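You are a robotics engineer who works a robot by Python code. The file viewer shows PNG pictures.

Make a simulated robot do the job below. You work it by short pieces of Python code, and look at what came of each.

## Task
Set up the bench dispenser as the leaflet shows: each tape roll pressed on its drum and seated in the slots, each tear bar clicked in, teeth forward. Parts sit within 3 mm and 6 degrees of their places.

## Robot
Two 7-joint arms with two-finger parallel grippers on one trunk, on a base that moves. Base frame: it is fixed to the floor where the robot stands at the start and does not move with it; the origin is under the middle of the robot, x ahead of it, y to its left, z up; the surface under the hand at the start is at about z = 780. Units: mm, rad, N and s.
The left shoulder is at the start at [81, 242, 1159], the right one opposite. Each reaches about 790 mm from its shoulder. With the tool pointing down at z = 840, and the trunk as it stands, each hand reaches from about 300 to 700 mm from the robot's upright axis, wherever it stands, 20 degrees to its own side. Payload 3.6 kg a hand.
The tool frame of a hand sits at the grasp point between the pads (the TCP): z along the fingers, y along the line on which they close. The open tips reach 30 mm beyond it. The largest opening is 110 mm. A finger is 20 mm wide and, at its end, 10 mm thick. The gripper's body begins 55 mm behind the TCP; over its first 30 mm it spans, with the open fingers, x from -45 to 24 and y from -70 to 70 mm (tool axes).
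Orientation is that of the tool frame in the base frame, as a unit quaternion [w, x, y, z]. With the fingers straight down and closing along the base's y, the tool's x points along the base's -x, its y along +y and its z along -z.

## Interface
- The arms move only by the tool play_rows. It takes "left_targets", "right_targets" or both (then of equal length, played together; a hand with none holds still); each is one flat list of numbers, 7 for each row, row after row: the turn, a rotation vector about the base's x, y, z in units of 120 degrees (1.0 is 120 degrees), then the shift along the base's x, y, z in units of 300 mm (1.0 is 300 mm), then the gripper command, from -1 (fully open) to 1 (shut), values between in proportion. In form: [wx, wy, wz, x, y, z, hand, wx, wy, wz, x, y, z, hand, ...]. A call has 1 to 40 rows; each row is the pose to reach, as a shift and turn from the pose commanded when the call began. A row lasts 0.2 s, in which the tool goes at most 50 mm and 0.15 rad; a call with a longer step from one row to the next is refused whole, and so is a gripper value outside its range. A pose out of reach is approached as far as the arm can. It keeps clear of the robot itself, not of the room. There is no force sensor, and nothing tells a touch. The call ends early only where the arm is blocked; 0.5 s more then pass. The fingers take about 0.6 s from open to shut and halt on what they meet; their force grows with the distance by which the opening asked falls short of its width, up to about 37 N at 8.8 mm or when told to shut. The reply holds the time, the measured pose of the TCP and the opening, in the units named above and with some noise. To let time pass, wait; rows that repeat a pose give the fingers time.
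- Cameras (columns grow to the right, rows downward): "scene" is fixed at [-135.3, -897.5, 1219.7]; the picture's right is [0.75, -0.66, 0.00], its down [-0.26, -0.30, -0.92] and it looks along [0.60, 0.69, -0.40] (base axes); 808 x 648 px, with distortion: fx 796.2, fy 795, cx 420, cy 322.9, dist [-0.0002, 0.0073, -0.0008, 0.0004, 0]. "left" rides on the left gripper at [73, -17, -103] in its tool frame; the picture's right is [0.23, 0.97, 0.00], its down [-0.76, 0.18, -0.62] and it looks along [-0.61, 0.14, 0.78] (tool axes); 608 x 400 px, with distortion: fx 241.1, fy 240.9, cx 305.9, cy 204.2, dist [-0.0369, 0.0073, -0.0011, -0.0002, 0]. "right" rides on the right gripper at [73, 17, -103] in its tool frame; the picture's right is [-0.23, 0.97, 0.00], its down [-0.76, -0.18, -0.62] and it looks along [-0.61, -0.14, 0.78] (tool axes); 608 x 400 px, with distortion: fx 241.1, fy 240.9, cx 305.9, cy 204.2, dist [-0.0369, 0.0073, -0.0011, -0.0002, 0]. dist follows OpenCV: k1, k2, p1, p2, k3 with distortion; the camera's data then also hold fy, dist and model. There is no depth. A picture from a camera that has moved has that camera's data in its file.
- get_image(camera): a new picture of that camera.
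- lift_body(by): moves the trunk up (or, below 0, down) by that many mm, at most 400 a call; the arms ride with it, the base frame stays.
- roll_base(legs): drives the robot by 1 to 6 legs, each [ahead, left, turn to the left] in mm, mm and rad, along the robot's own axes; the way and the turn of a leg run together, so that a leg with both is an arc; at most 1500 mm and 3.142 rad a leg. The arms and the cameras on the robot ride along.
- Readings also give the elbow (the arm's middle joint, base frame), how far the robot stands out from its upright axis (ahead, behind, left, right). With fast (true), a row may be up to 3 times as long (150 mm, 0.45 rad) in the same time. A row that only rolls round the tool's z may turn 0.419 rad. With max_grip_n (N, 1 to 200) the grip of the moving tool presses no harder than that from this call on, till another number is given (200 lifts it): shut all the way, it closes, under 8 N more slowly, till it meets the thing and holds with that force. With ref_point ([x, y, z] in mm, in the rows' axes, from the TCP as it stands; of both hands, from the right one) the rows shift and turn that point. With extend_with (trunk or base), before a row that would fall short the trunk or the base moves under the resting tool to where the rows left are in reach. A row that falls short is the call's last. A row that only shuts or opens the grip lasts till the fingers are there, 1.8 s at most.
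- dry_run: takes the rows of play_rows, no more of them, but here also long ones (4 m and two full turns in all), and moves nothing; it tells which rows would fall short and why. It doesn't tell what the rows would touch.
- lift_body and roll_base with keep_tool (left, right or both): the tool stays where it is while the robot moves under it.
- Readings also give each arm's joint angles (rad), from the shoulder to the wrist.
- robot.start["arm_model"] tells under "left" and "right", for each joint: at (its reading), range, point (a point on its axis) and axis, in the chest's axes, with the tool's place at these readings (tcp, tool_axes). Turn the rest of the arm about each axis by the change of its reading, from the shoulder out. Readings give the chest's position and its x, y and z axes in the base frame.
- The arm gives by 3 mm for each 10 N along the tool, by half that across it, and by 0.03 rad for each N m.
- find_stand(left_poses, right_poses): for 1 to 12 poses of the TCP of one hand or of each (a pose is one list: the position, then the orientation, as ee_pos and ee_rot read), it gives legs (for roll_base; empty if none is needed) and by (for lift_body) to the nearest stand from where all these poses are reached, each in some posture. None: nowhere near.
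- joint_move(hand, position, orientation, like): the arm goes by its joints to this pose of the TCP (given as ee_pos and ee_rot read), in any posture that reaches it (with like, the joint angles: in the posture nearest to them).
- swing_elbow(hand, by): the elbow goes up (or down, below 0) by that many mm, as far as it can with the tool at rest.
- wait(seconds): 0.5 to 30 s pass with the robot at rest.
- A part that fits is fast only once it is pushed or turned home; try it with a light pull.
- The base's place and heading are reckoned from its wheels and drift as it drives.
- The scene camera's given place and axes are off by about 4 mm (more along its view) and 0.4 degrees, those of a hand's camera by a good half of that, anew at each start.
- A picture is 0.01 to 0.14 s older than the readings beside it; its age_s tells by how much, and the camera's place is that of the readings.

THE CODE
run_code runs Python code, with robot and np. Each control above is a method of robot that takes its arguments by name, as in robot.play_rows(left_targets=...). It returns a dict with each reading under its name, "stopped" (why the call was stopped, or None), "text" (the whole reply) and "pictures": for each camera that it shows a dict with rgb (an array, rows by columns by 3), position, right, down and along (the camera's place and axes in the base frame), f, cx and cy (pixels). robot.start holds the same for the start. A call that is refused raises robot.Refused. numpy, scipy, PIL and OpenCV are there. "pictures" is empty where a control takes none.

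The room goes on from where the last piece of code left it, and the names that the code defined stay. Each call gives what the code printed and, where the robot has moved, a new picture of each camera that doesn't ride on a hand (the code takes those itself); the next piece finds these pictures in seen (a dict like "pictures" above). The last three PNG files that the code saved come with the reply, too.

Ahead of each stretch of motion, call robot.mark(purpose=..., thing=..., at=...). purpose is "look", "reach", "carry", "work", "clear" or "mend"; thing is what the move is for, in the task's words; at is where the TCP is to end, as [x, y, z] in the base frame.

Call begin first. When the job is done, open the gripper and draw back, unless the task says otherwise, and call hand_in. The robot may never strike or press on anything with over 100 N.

Request:
begin()

```text
The code runs in /workdir/runs/start0.
time: 0.0
left_ee_pos: [347.7, 30.1, 1052.4]
left_ee_rot: [0.0, -0.001, 1.0, 0.001]
left_gripper_width: 110.1
left_joint angles: [2.115, 0.34, -1.632, 2.101, 2.447, -1.749, 2.269]
left_elbow: [364.9, 321.2, 1267.2]
right_ee_pos: [442.6, -359.7, 1089.6]
right_ee_rot: [0.0, 0.0, 1.0, 0.0]
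right_gripper_width: 109.9
right_joint angles: [1.894, 1.194, -1.358, 1.895, 2.663, -2.416, 1.656]
right_elbow: [219.8, -522.5, 1187.3]
trunk travel left (down, up): [-275.0, 488.0]
robot x, y, heading: [-0.4, 3.7, 0.006]
stands out: [494.0, 284.0, 375.0, 590.0]
chest position: [61.5, 0.3, 1161.1]
chest axes: [[0.9852, 0.0, -0.1713], [0.0, 1.0, 0.0002], [0.1713, -0.0002, 0.9852]]
at 0 s; pictures: scene
```

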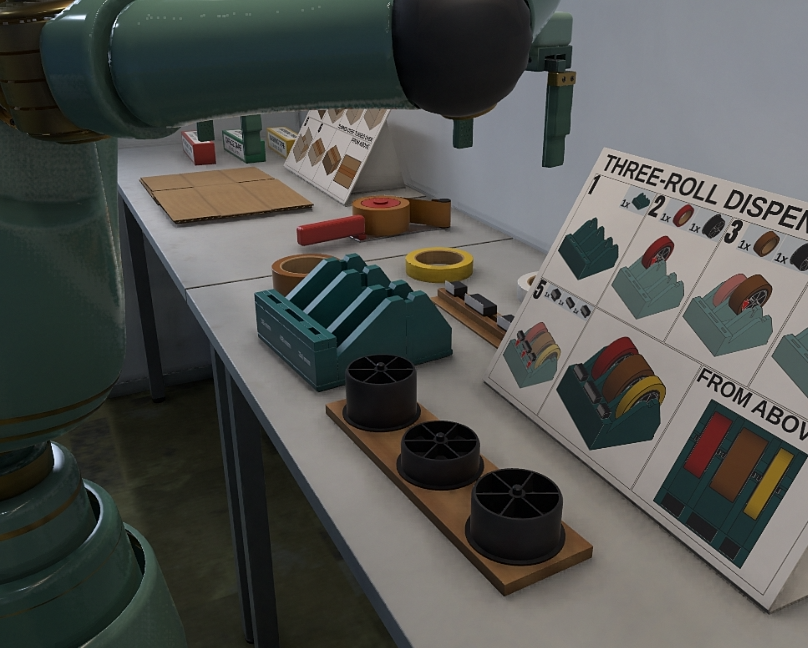

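```python
from PIL import Image
import json
print({k:(v if k not in('pictures','text') else '') for k,v in robot.start.items()})
def grab(cam,name=None,scale=2):
    r=robot.get_image(camera=cam)
    p=r['pictures'][cam]
    im=Image.fromarray(p['rgb'])
    if scale!=1: im=im.resize((im.width*scale,im.height*scale),Image.LANCZOS)
    im.save((name or cam)+'.png')
    return p
S0=grab('scene','scene0',2)
L0=grab('left','left0');R0=grab('right','right0')
print({k:v for k,v in L0.items() if k!='rgb'})
print({k:v for k,v in R0.items() if k!='rgb'})
print({k:v for k,v in S0.items() if k!='rgb'})
```

```text
{'stopped': None, 'text': '', 'time': 0.0, 'left_ee_pos': [347.7, 30.1, 1052.4], 'left_ee_rot': [0.0, -0.001, 1.0, 0.001], 'left_gripper_width': 110.1, 'left_joint angles': [2.115, 0.34, -1.632, 2.101, 2.447, -1.749, 2.269], 'left_elbow': [364.9, 321.2, 1267.2], 'right_ee_pos': [442.6, -359.7, 1089.6], 'right_ee_rot': [0.0, 0.0, 1.0, 0.0], 'right_gripper_width': 109.9, 'right_joint angles': [1.894, 1.194, -1.358, 1.895, 2.663, -2.416, 1.656], 'right_elbow': [219.8, -522.5, 1187.3], 'trunk travel left (down, up)': [-275.0, 488.0], 'robot x, y, heading': [-0.4, 3.7, 0.006], 'stands out': [494.0, 284.0, 375.0, 590.0], 'chest position': [61.5, 0.3, 1161.1], 'chest axes': [[0.9852, 0.0, -0.1713], [0.0, 1.0, 0.0002], [0.1713, -0.0002, 0.9852]], 'pictures': '', 'arm_model': {'left': {'at': [2.11516, 0.34051, -1.63241, 2.1005, 2.44643, -1.74795, 2.26823], 'range': [[-1.15192, 2.96706], [-0.40143, 2.56563], [-2.56563, 2.56563], [0.03491, 2.51327], [-2.86234, 2.86234], [-2.86234, 2.86234], [-3.00197, 3.00197]], 'point': [[19.3, 173.9, 0.2], [19.4, 241.9, 0.1], [94.8, 273.2, 45.9], [280.1, 318.7, 156.1], [292.7, 222.9, 156.9], [266.5, 30.8, 128.9], [276.0, 30.8, 74.7]], 'axis': [[0.0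, -1.0, 0.0002], [-0.5183, 0.0001, 0.8552], [-0.8061, -0.3341, -0.4885], [0.4997, 0.0579, -0.8643], [0.1337, 0.9806, 0.143], [-0.7401, 0.5557, 0.3787], [-0.1717, 0.0, 0.9852]], 'slides': [False, False, False, False, False, False, False], 'tcp': [299.2, 30.8, -58.3], 'tool_axes': [[-0.9852, -0.0006, -0.1717], [-0.0006, 1.0, -0.0001], [0.1717, 0.0, -0.9852]]}, 'right': {'at': [1.89298, 1.19328, -1.35717, 1.8963, 2.6632, -2.41501, 1.65649], 'range': [[-1.15192, 2.96706], [-0.40143, 2.56563], [-2.56563, 2.56563], [0.03491, 2.51327], [-2.86234, 2.86234], [-2.86234, 2.86234], [-3.00197, 3.00197]], 'point': [[19.3, -173.5, 0.2], [19.3, -241.5, 0.2], [52.1, -328.5, 11.2], [151.6, -521.1, 51.0], [227.7, -484.5, 98.0], [353.2, -359.5, 181.5], [362.6, -359.5, 127.3]], 'axis': [[0.0, -1.0, 0.0002], [0.3171, -0.0002, -0.9484], [0.3496, -0.9296, 0.117], [-0.4968, -0.078, 0.8644], [0.6409, 0.6386, 0.4259], [0.9357, 0.0742, -0.3449], [0.1715, -0.0009, -0.9852]], 'slides': [False, False, False, False, False, False, False], 'tcp': [385.8, -359.6, -5.7], 'tool_axes': [[-0.9852, -0.0006, -0.1715], [-0.0004, 1.0, -0.001], [0.1715, -0.0009, -0.9852]]}}}
{'position': array([ 275.3,   14.5, 1154.8]), 'right': array([-2.283e-01,  9.736e-01,  8.000e-04]), 'down': array([0.7617, 0.1781, 0.6231]), 'along': array([ 0.6064,  0.1429, -0.7822]), 'f': 241.1, 'cx': 305.9, 'cy': 204.2, 'fy': 240.9, 'dist': array([-0.0369,  0.0073, -0.0011, -0.0002,  0.    ]), 'model': 'radial', 'age_s': 0.031}
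{'position': array([ 368.7, -343.5, 1191.5]), 'right': array([ 2.270e-01,  9.739e-01, -5.000e-04]), 'down': array([ 0.7624, -0.1774,  0.6223]), 'along': array([ 0.6059, -0.1416, -0.7828]), 'f': 241.1, 'cx': 305.9, 'cy': 204.2, 'fy': 240.9, 'dist': array([-0.0369,  0.0073, -0.0011, -0.0002,  0.    ]), 'model': 'radial', 'age_s': 0.03}
{'position': array([-135.3, -897.5, 1219.7]), 'right': array([ 0.7542, -0.6567,  0.    ]), 'down': array([-0.2629, -0.3019, -0.9164]), 'along': array([ 0.6017,  0.6911, -0.4004]), 'f': 796.2, 'cx': 420.0, 'cy': 322.9, 'fy': 795.0, 'dist': array([-0.0002,  0.0073, -0.0008,  0.0004,  0.    ]), 'model': 'radial', 'age_s': 0.07}
at 0 s; pictures: scene0.png, left0.png, right0.png
```

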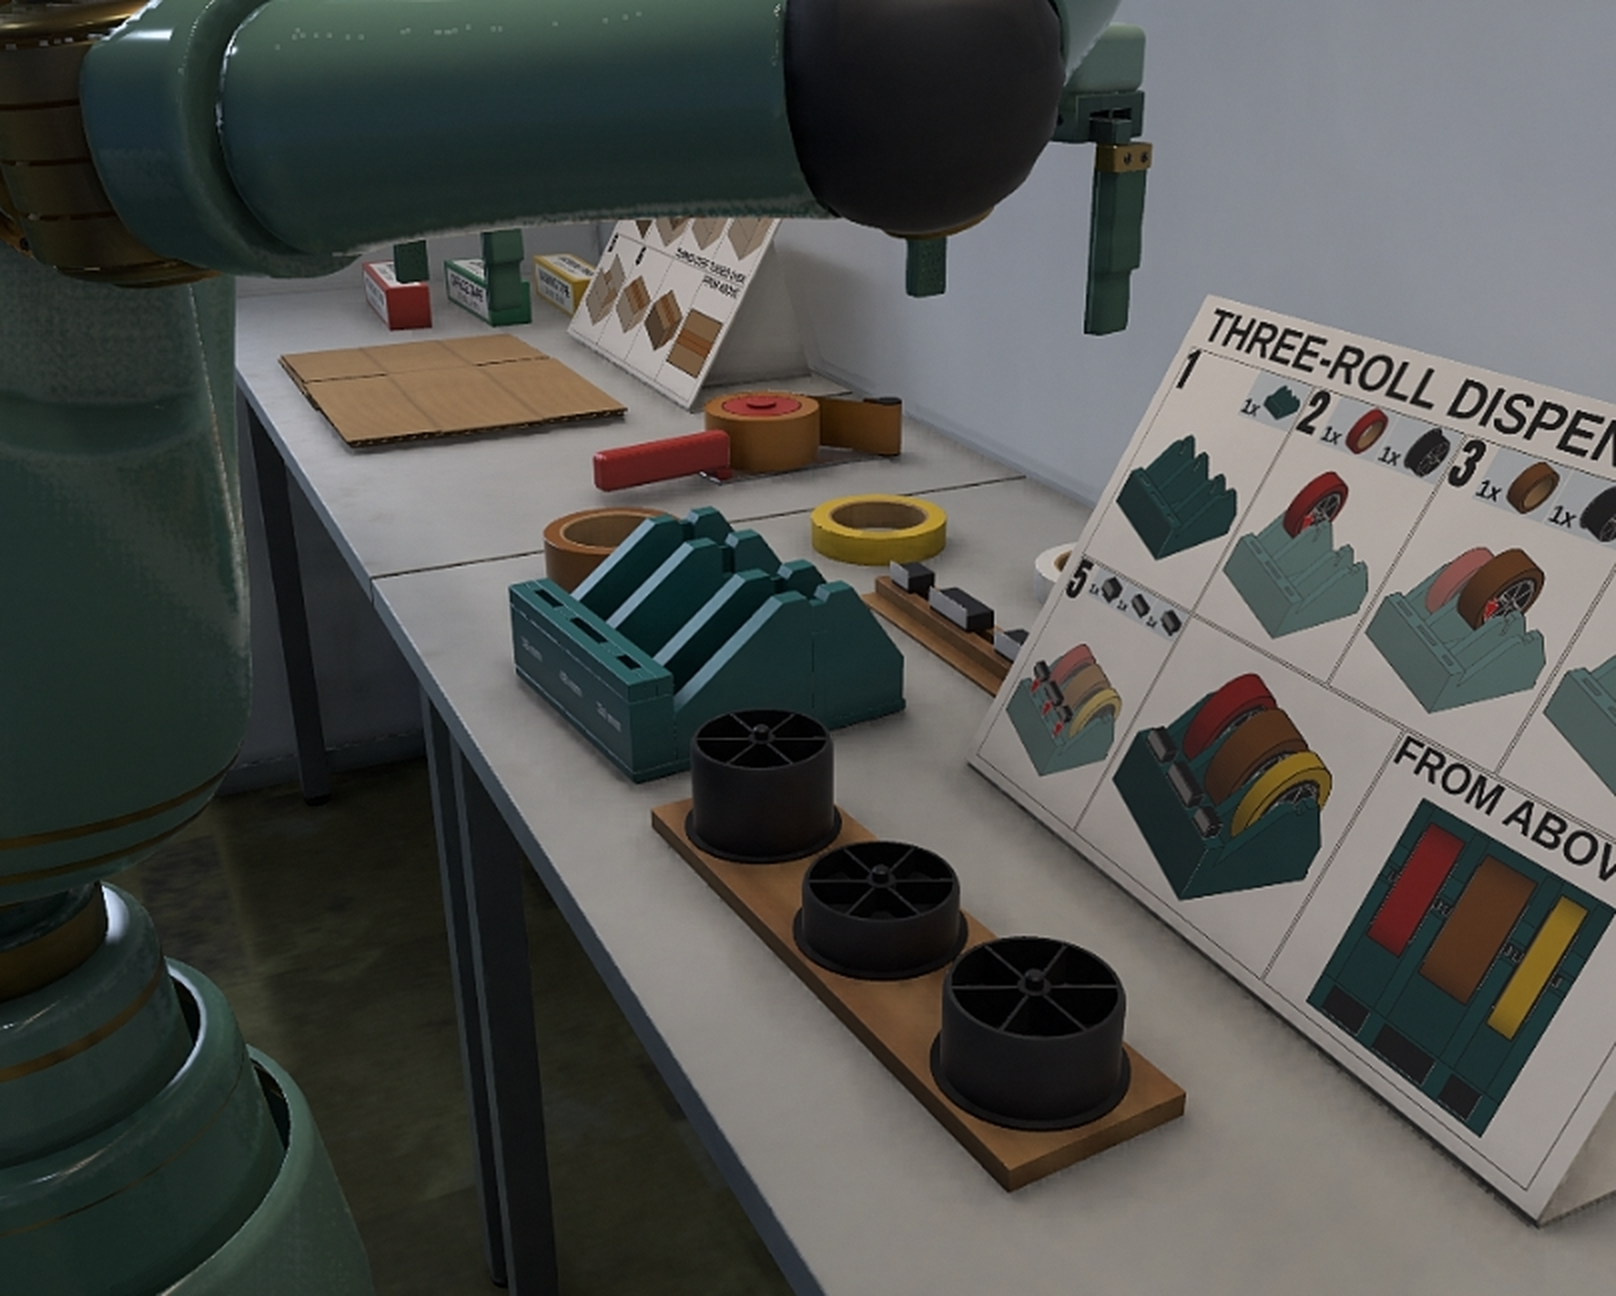

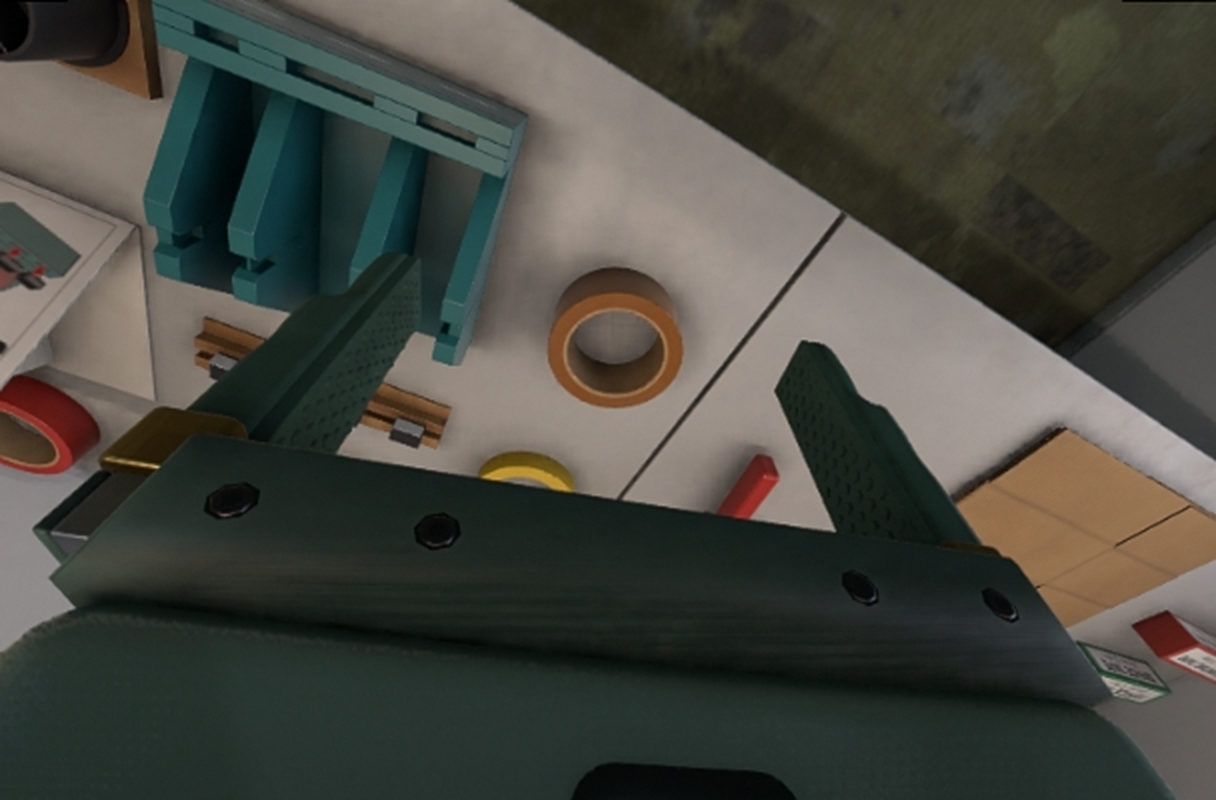

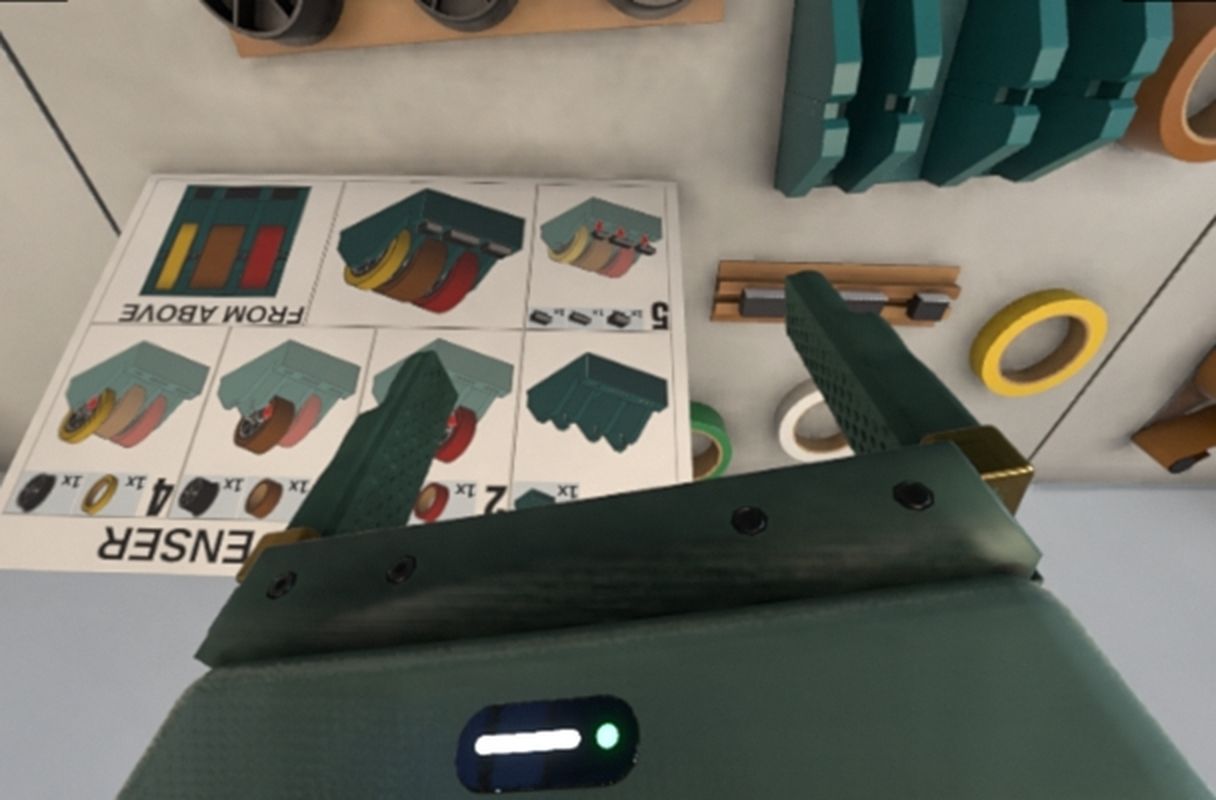

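```python
import cv2
from scipy.spatial.transform import Rotation as Rot
def K(p): return np.array([[p['f'],0,p['cx']],[0,p.get('fy',p['f']),p['cy']],[0,0,1.]])
def Rc(p):
    M=np.array([p['right'],p['down'],p['along']],float)
    U,_,Vt=np.linalg.svd(M); return U@Vt
def ray(p,u,v):
    n=cv2.undistortPoints(np.array([[[u,v]]],float),K(p),np.array(p['dist'],float))[0,0]
    d=Rc(p).T@np.array([n[0],n[1],1.]); return d/np.linalg.norm(d)
def onz(p,u,v,z):
    d=ray(p,u,v);o=np.array(p['position'],float); return o+d*(z-o[2])/d[2]
def proj(p,X):
    X=np.atleast_2d(np.array(X,float))
    Xc=(X-np.array(p['position']))@Rc(p).T
    uv,_=cv2.projectPoints(Xc,np.zeros(3),np.zeros(3),K(p),np.array(p['dist'],float))
    return uv[:,0]
def tri(obs):
    A=np.zeros((3,3));b=np.zeros(3)
    for p,u,v in obs:
        d=ray(p,u,v);M=np.eye(3)-np.outer(d,d);A+=M;b+=M@np.array(p['position'])
    X=np.linalg.solve(A,b)
    return X,[np.round(proj(p,X)[0]-[u,v],1) for p,u,v in obs]
def crop(p,x0,y0,x1,y1,s,name,rot=False,gain=1.0,gamma=1.0,pts=None,grid=0):
    from PIL import ImageDraw
    a=p['rgb'][y0:y1,x0:x1].astype(float)/255
    a=np.clip((a*gain)**gamma,0,1)
    im=Image.fromarray((a*255).astype(np.uint8)).resize(((x1-x0)*s,(y1-y0)*s),Image.BICUBIC)
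    d=ImageDraw.Draw(im)
    if grid:
        for x in range((x0//grid+1)*grid,x1,grid):
            d.line([((x-x0+.5)*s,0),((x-x0+.5)*s,8)],fill=(255,255,0)); d.text(((x-x0+.5)*s+2,8),str(x),fill=(255,255,0))
        for y in range((y0//grid+1)*grid,y1,grid):
            d.line([(0,(y-y0+.5)*s),(8,(y-y0+.5)*s)],fill=(255,255,0)); d.text((10,(y-y0+.5)*s-4),str(y),fill=(255,255,0))
    if pts is not None:
        for u,v in pts:
            X=(u-x0+.5)*s;Y=(v-y0+.5)*s
            d.ellipse([X-1.5,Y-1.5,X+1.5,Y+1.5],fill=(255,0,255))
    if rot: im=im.rotate(180)
    im.save(name+'.png')
crop(S0,480,140,808,620,4,'a',gamma=0.8)
crop(S0,240,230,540,410,6,'b',gamma=0.7,grid=20)
crop(R0,0,80,360,300,5,'c',rot=True)
```

```text
at 0 s; pictures: a.png, b.png, c.png
```

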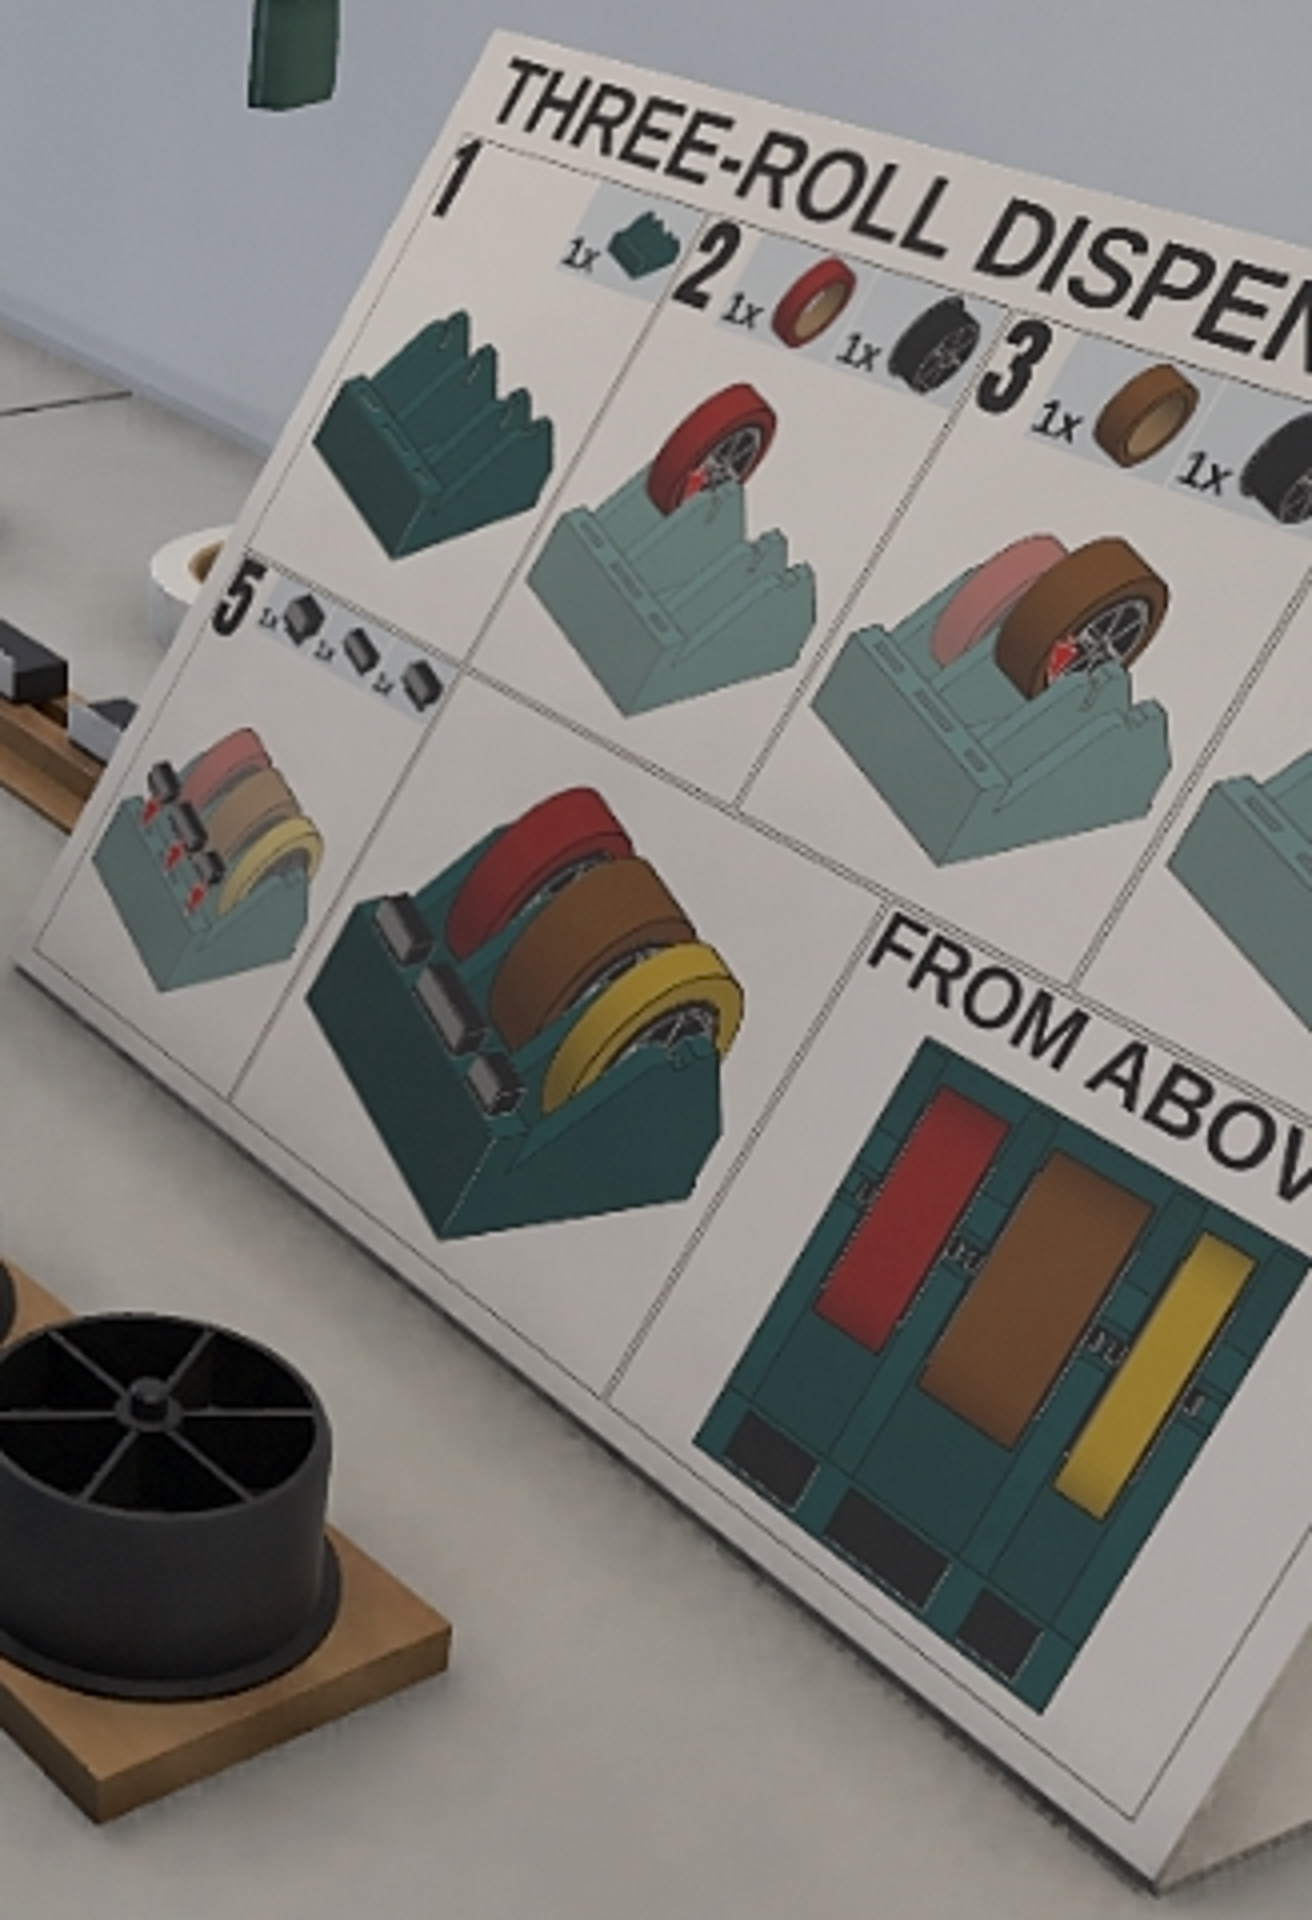

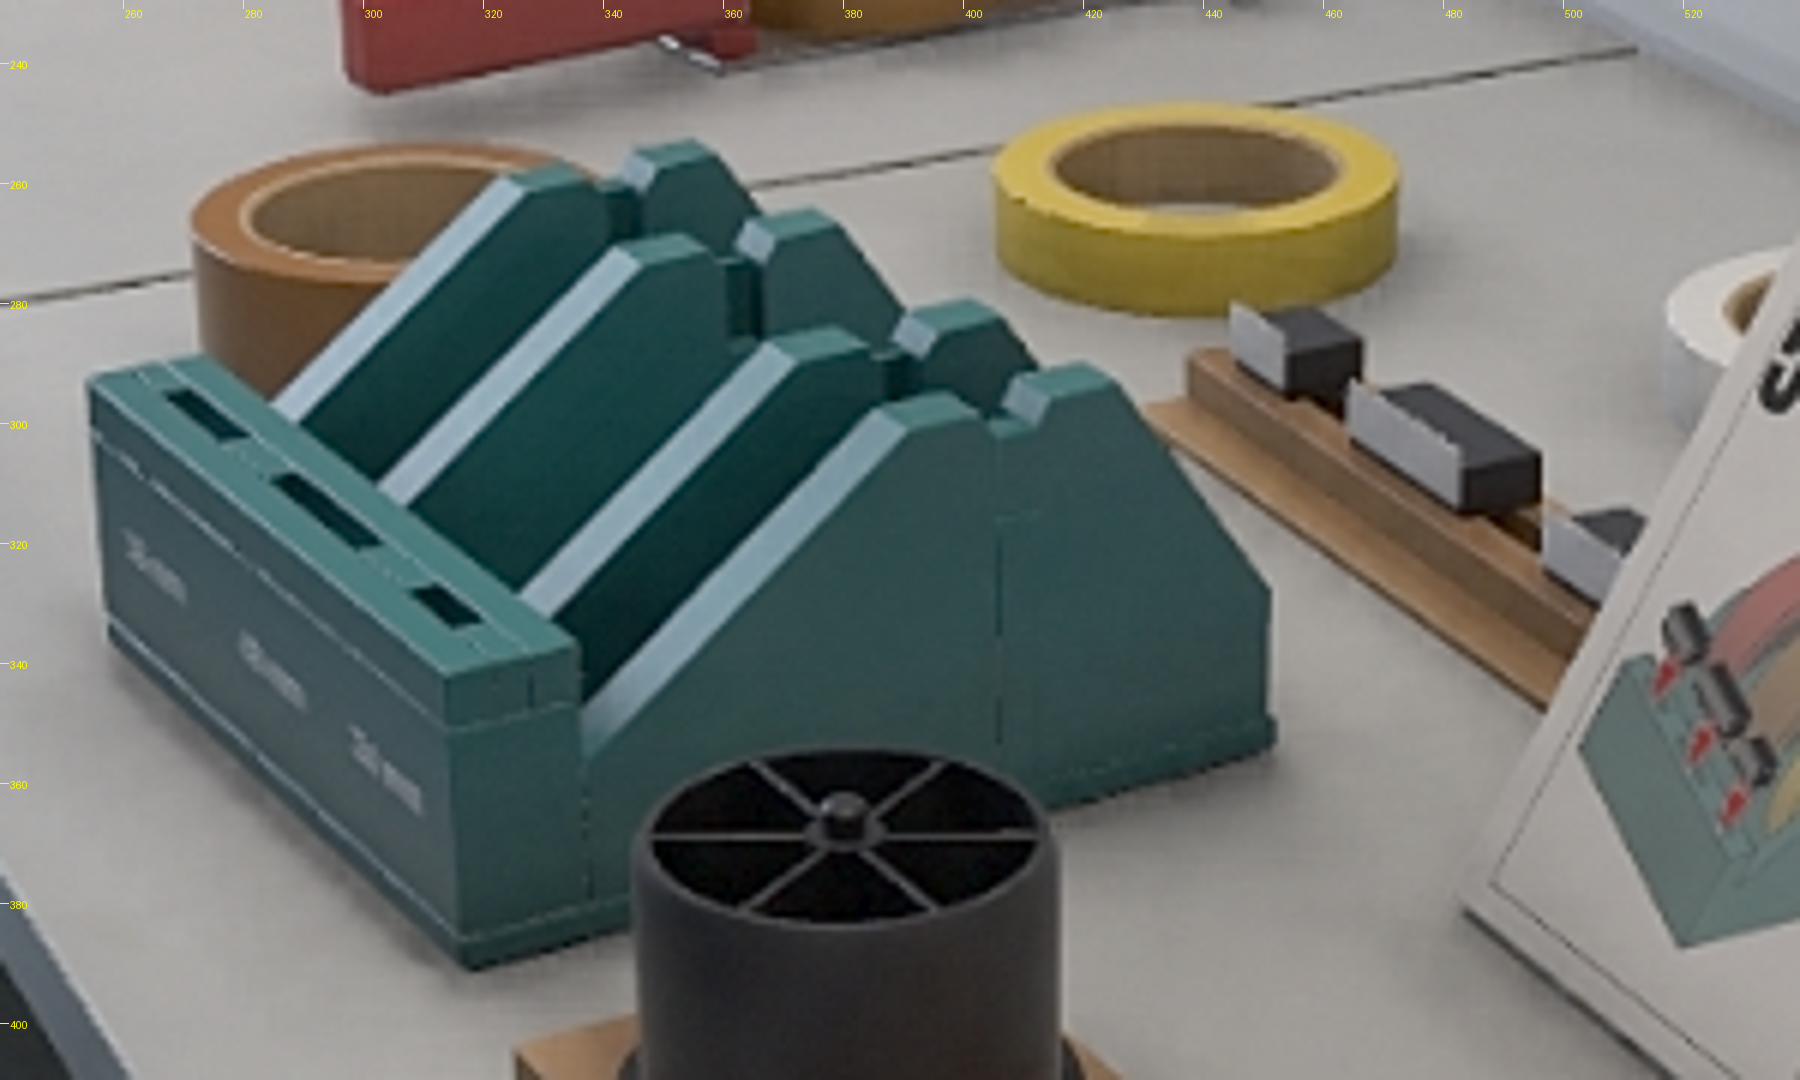

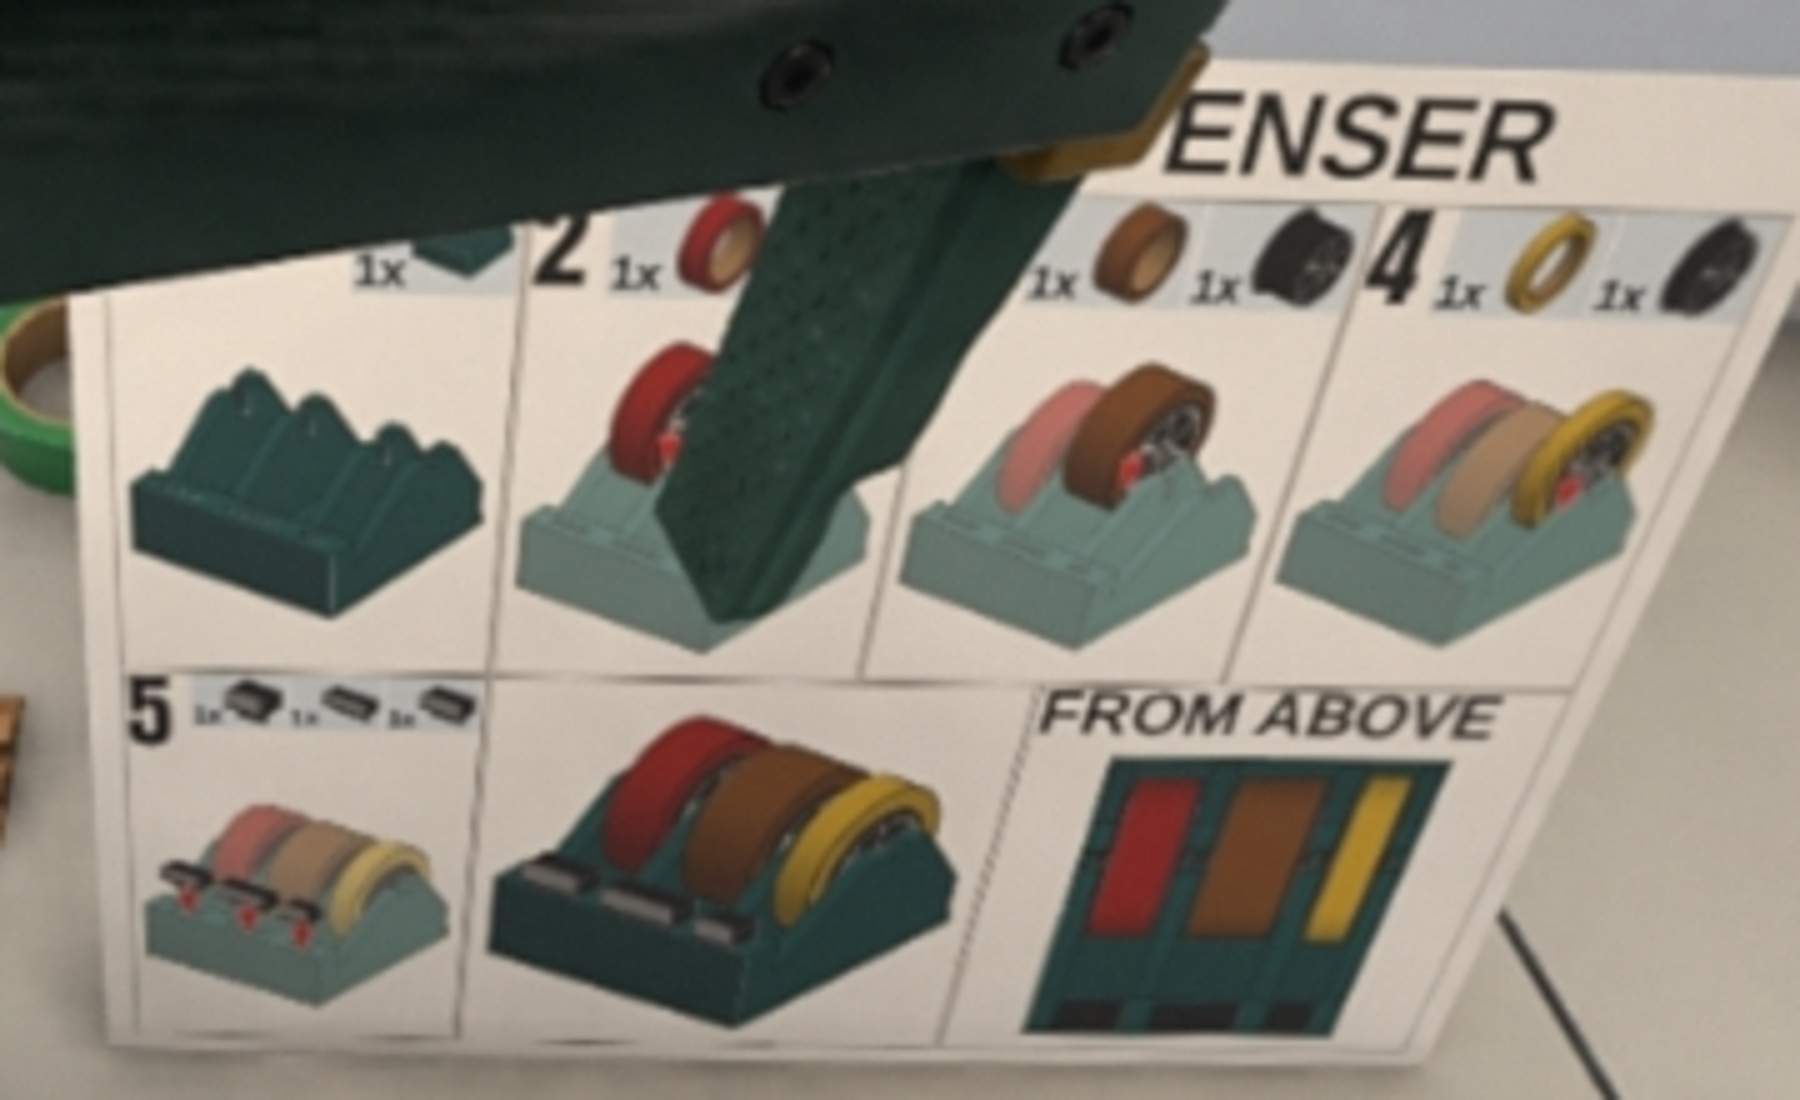

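```python
def avg(cam,n=6):
    ps=[robot.get_image(camera=cam)['pictures'][cam] for i in range(n)]
    p=dict(ps[-1]); p['rgb']=np.mean([q['rgb'].astype(float) for q in ps],0).round().astype(np.uint8)
    for k in('position','right','down','along'): p[k]=np.mean([q[k] for q in ps],0)
    return p
S0=avg('scene');L0=avg('left');R0=avg('right')
def ortho(p,z,x0,x1,y0,y1,s=1.5,gamma=.8):
    # image: up=+x, left=+y
    xs=np.arange(x1,x0,-1/s);ys=np.arange(y1,y0,-1/s)
    X,Y=np.meshgrid(xs,ys,indexing='ij')
    P=np.stack([X,Y,np.full_like(X,z)],-1).reshape(-1,3)
    Pc=(P-np.array(p['position']))@Rc(p).T
    x=Pc[:,0]/Pc[:,2];y=Pc[:,1]/Pc[:,2];k1,k2,p1,p2,k3=p['dist'];r2=x*x+y*y
    xd=x*(1+k1*r2+k2*r2*r2)+2*p1*x*y+p2*(r2+2*x*x);yd=y*(1+k1*r2+k2*r2*r2)+p1*(r2+2*y*y)+2*p2*x*y
    u=(xd*p['f']+p['cx']);v=(yd*p['fy']+p['cy']);u[Pc[:,2]<=0]=-10
    im=cv2.remap(p['rgb'],u.reshape(X.shape).astype(np.float32),v.reshape(X.shape).astype(np.float32),cv2.INTER_CUBIC)
    im=(255*(im/255.)**gamma).astype(np.uint8)
    im=np.ascontiguousarray(im)
    st=50 if (x1-x0)>250 else 10
    for x in range(int(np.ceil(x0/st)*st),int(x1),st):
        r=int(round((x1-x)*s));cv2.line(im,(0,r),(12,r),(255,255,0),1);cv2.putText(im,str(x),(14,r+4),0,.4,(255,255,0),1)
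    for y in range(int(np.ceil(y0/st)*st),int(y1),st):
        c=int(round((y1-y)*s));cv2.line(im,(c,0),(c,12),(255,255,0),1);cv2.putText(im,str(y),(c-14,24),0,.4,(255,255,0),1)
    return im
for n,p in(('a',S0),('b',L0),('c',R0)):
    Image.fromarray(ortho(p,780,100,850,-750,350,1.3)).save(n+'.png')
```

```text
at 0 s; pictures: a.png, b.png, c.png
```

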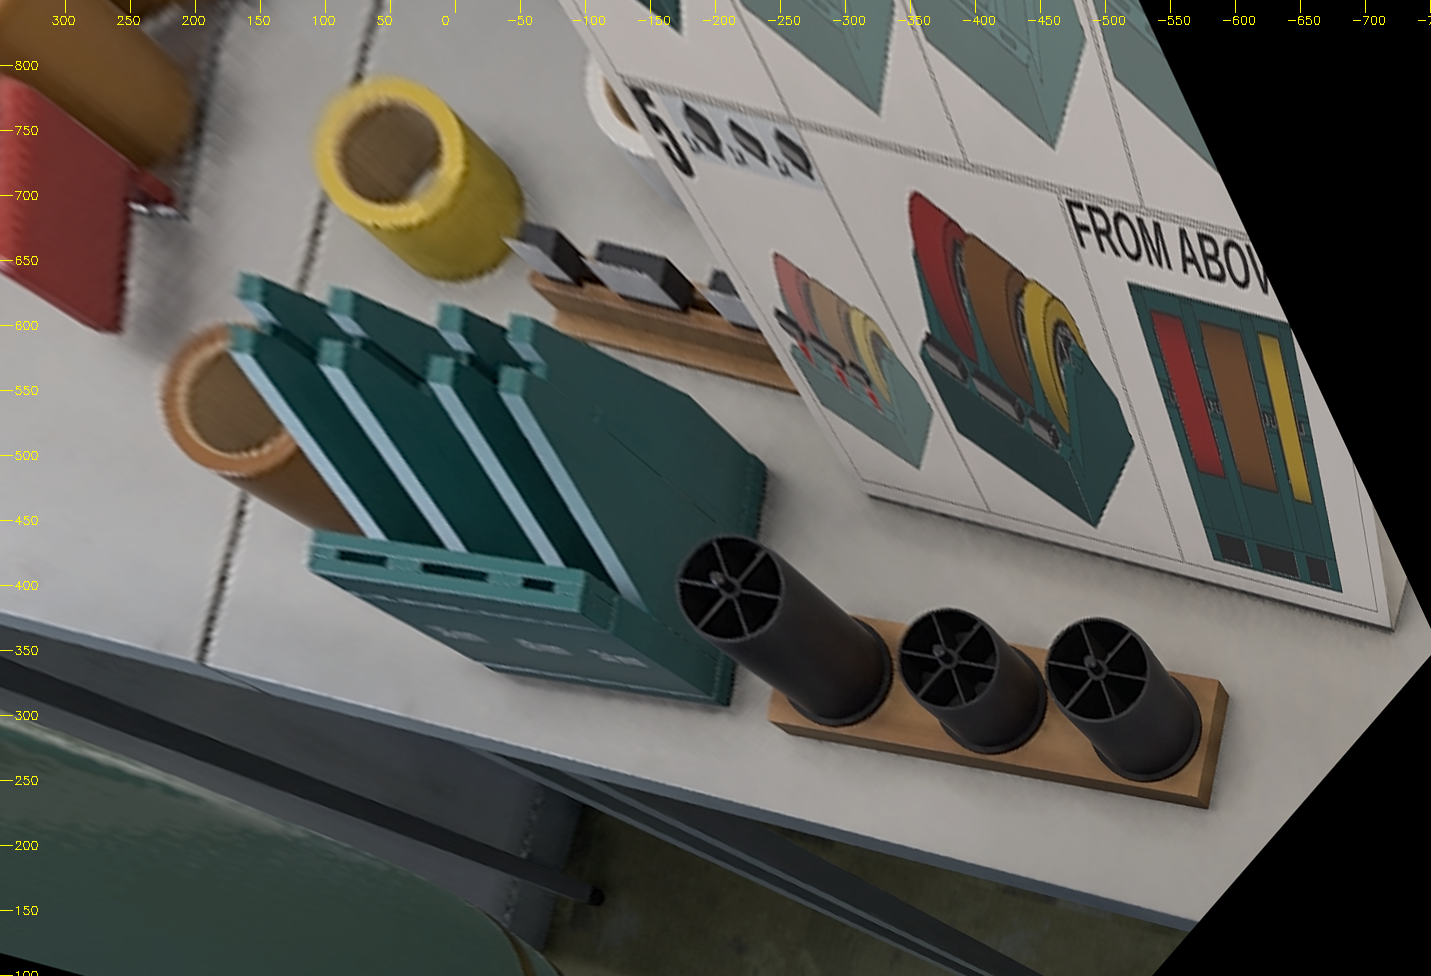

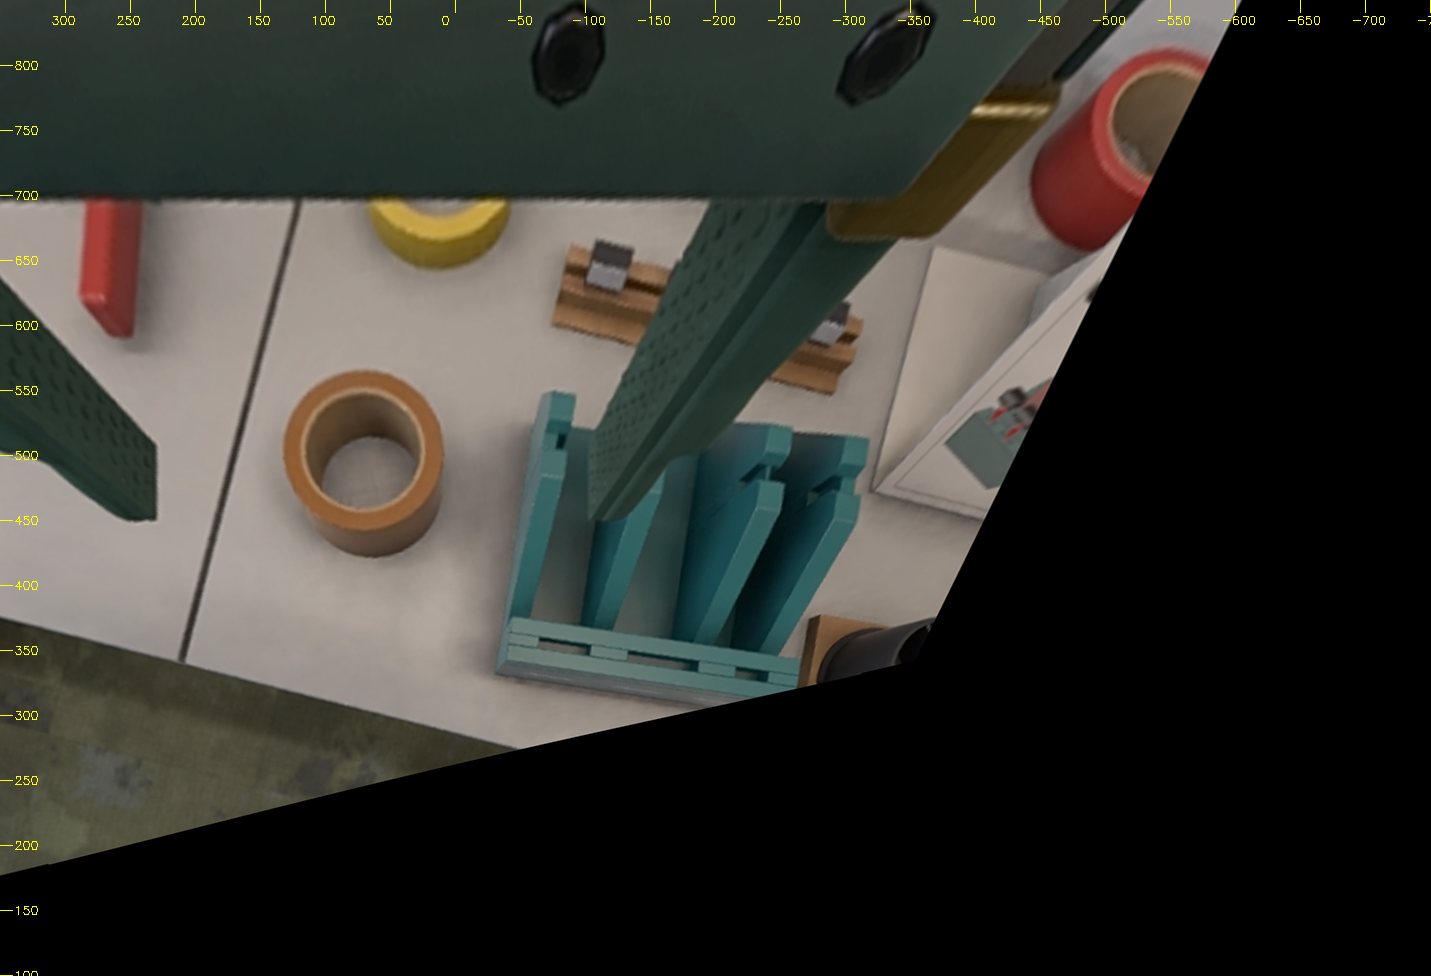

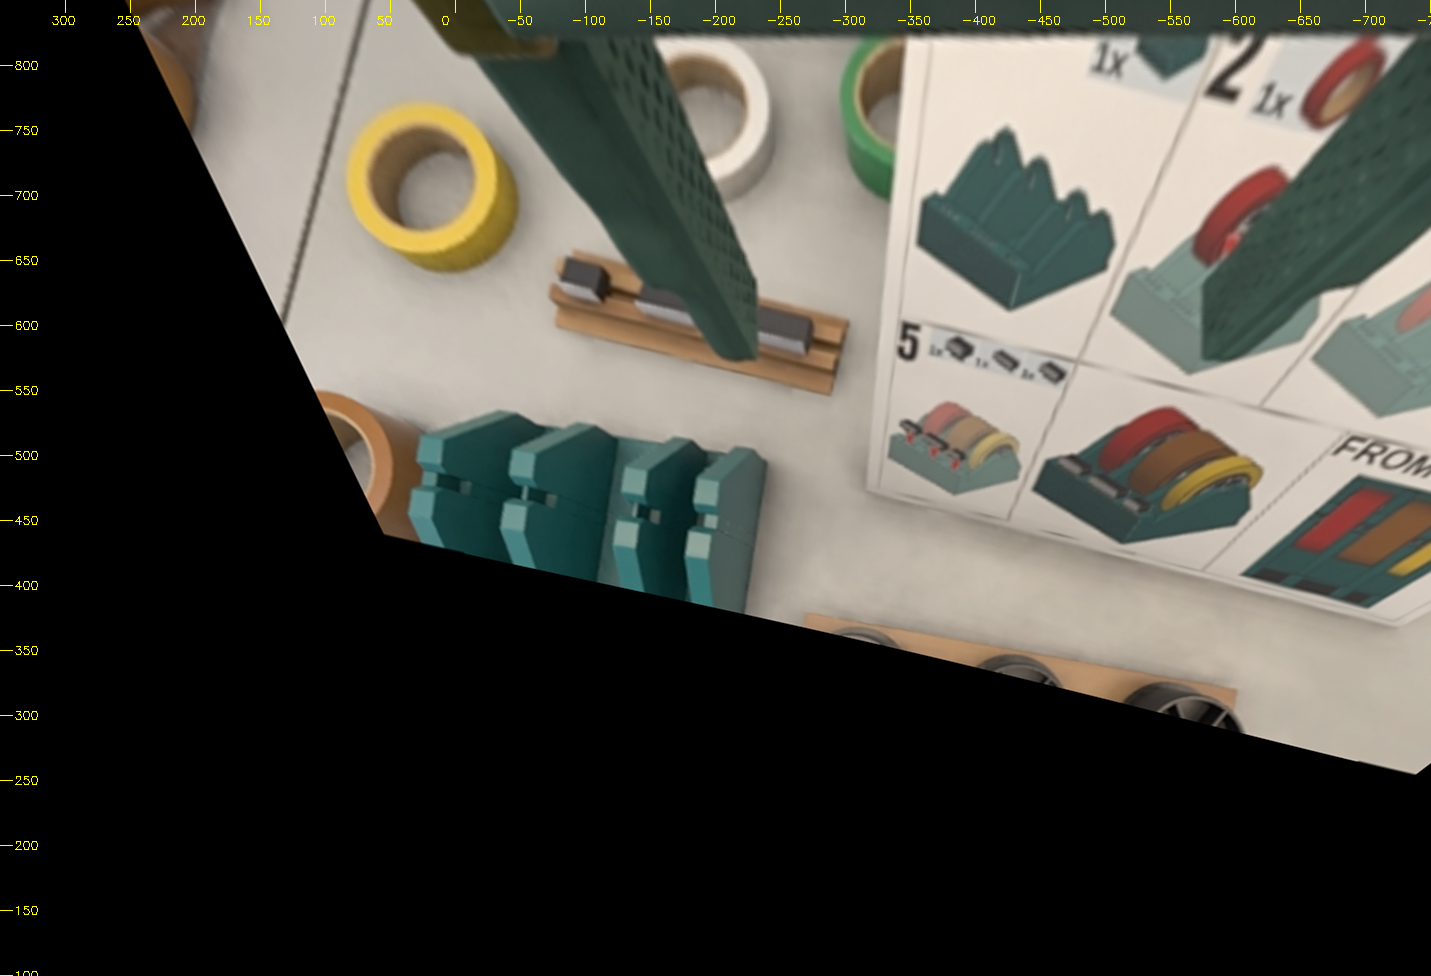

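```python
crop(S0,315,340,605,610,6,'a',gamma=0.6,grid=20)
crop(L0,0,0,360,260,5,'b',gamma=0.8,grid=20)
crop(R0,330,0,608,250,6,'c',gamma=0.8,grid=20)
```

```text
at 0 s; pictures: a.png, b.png, c.png
```

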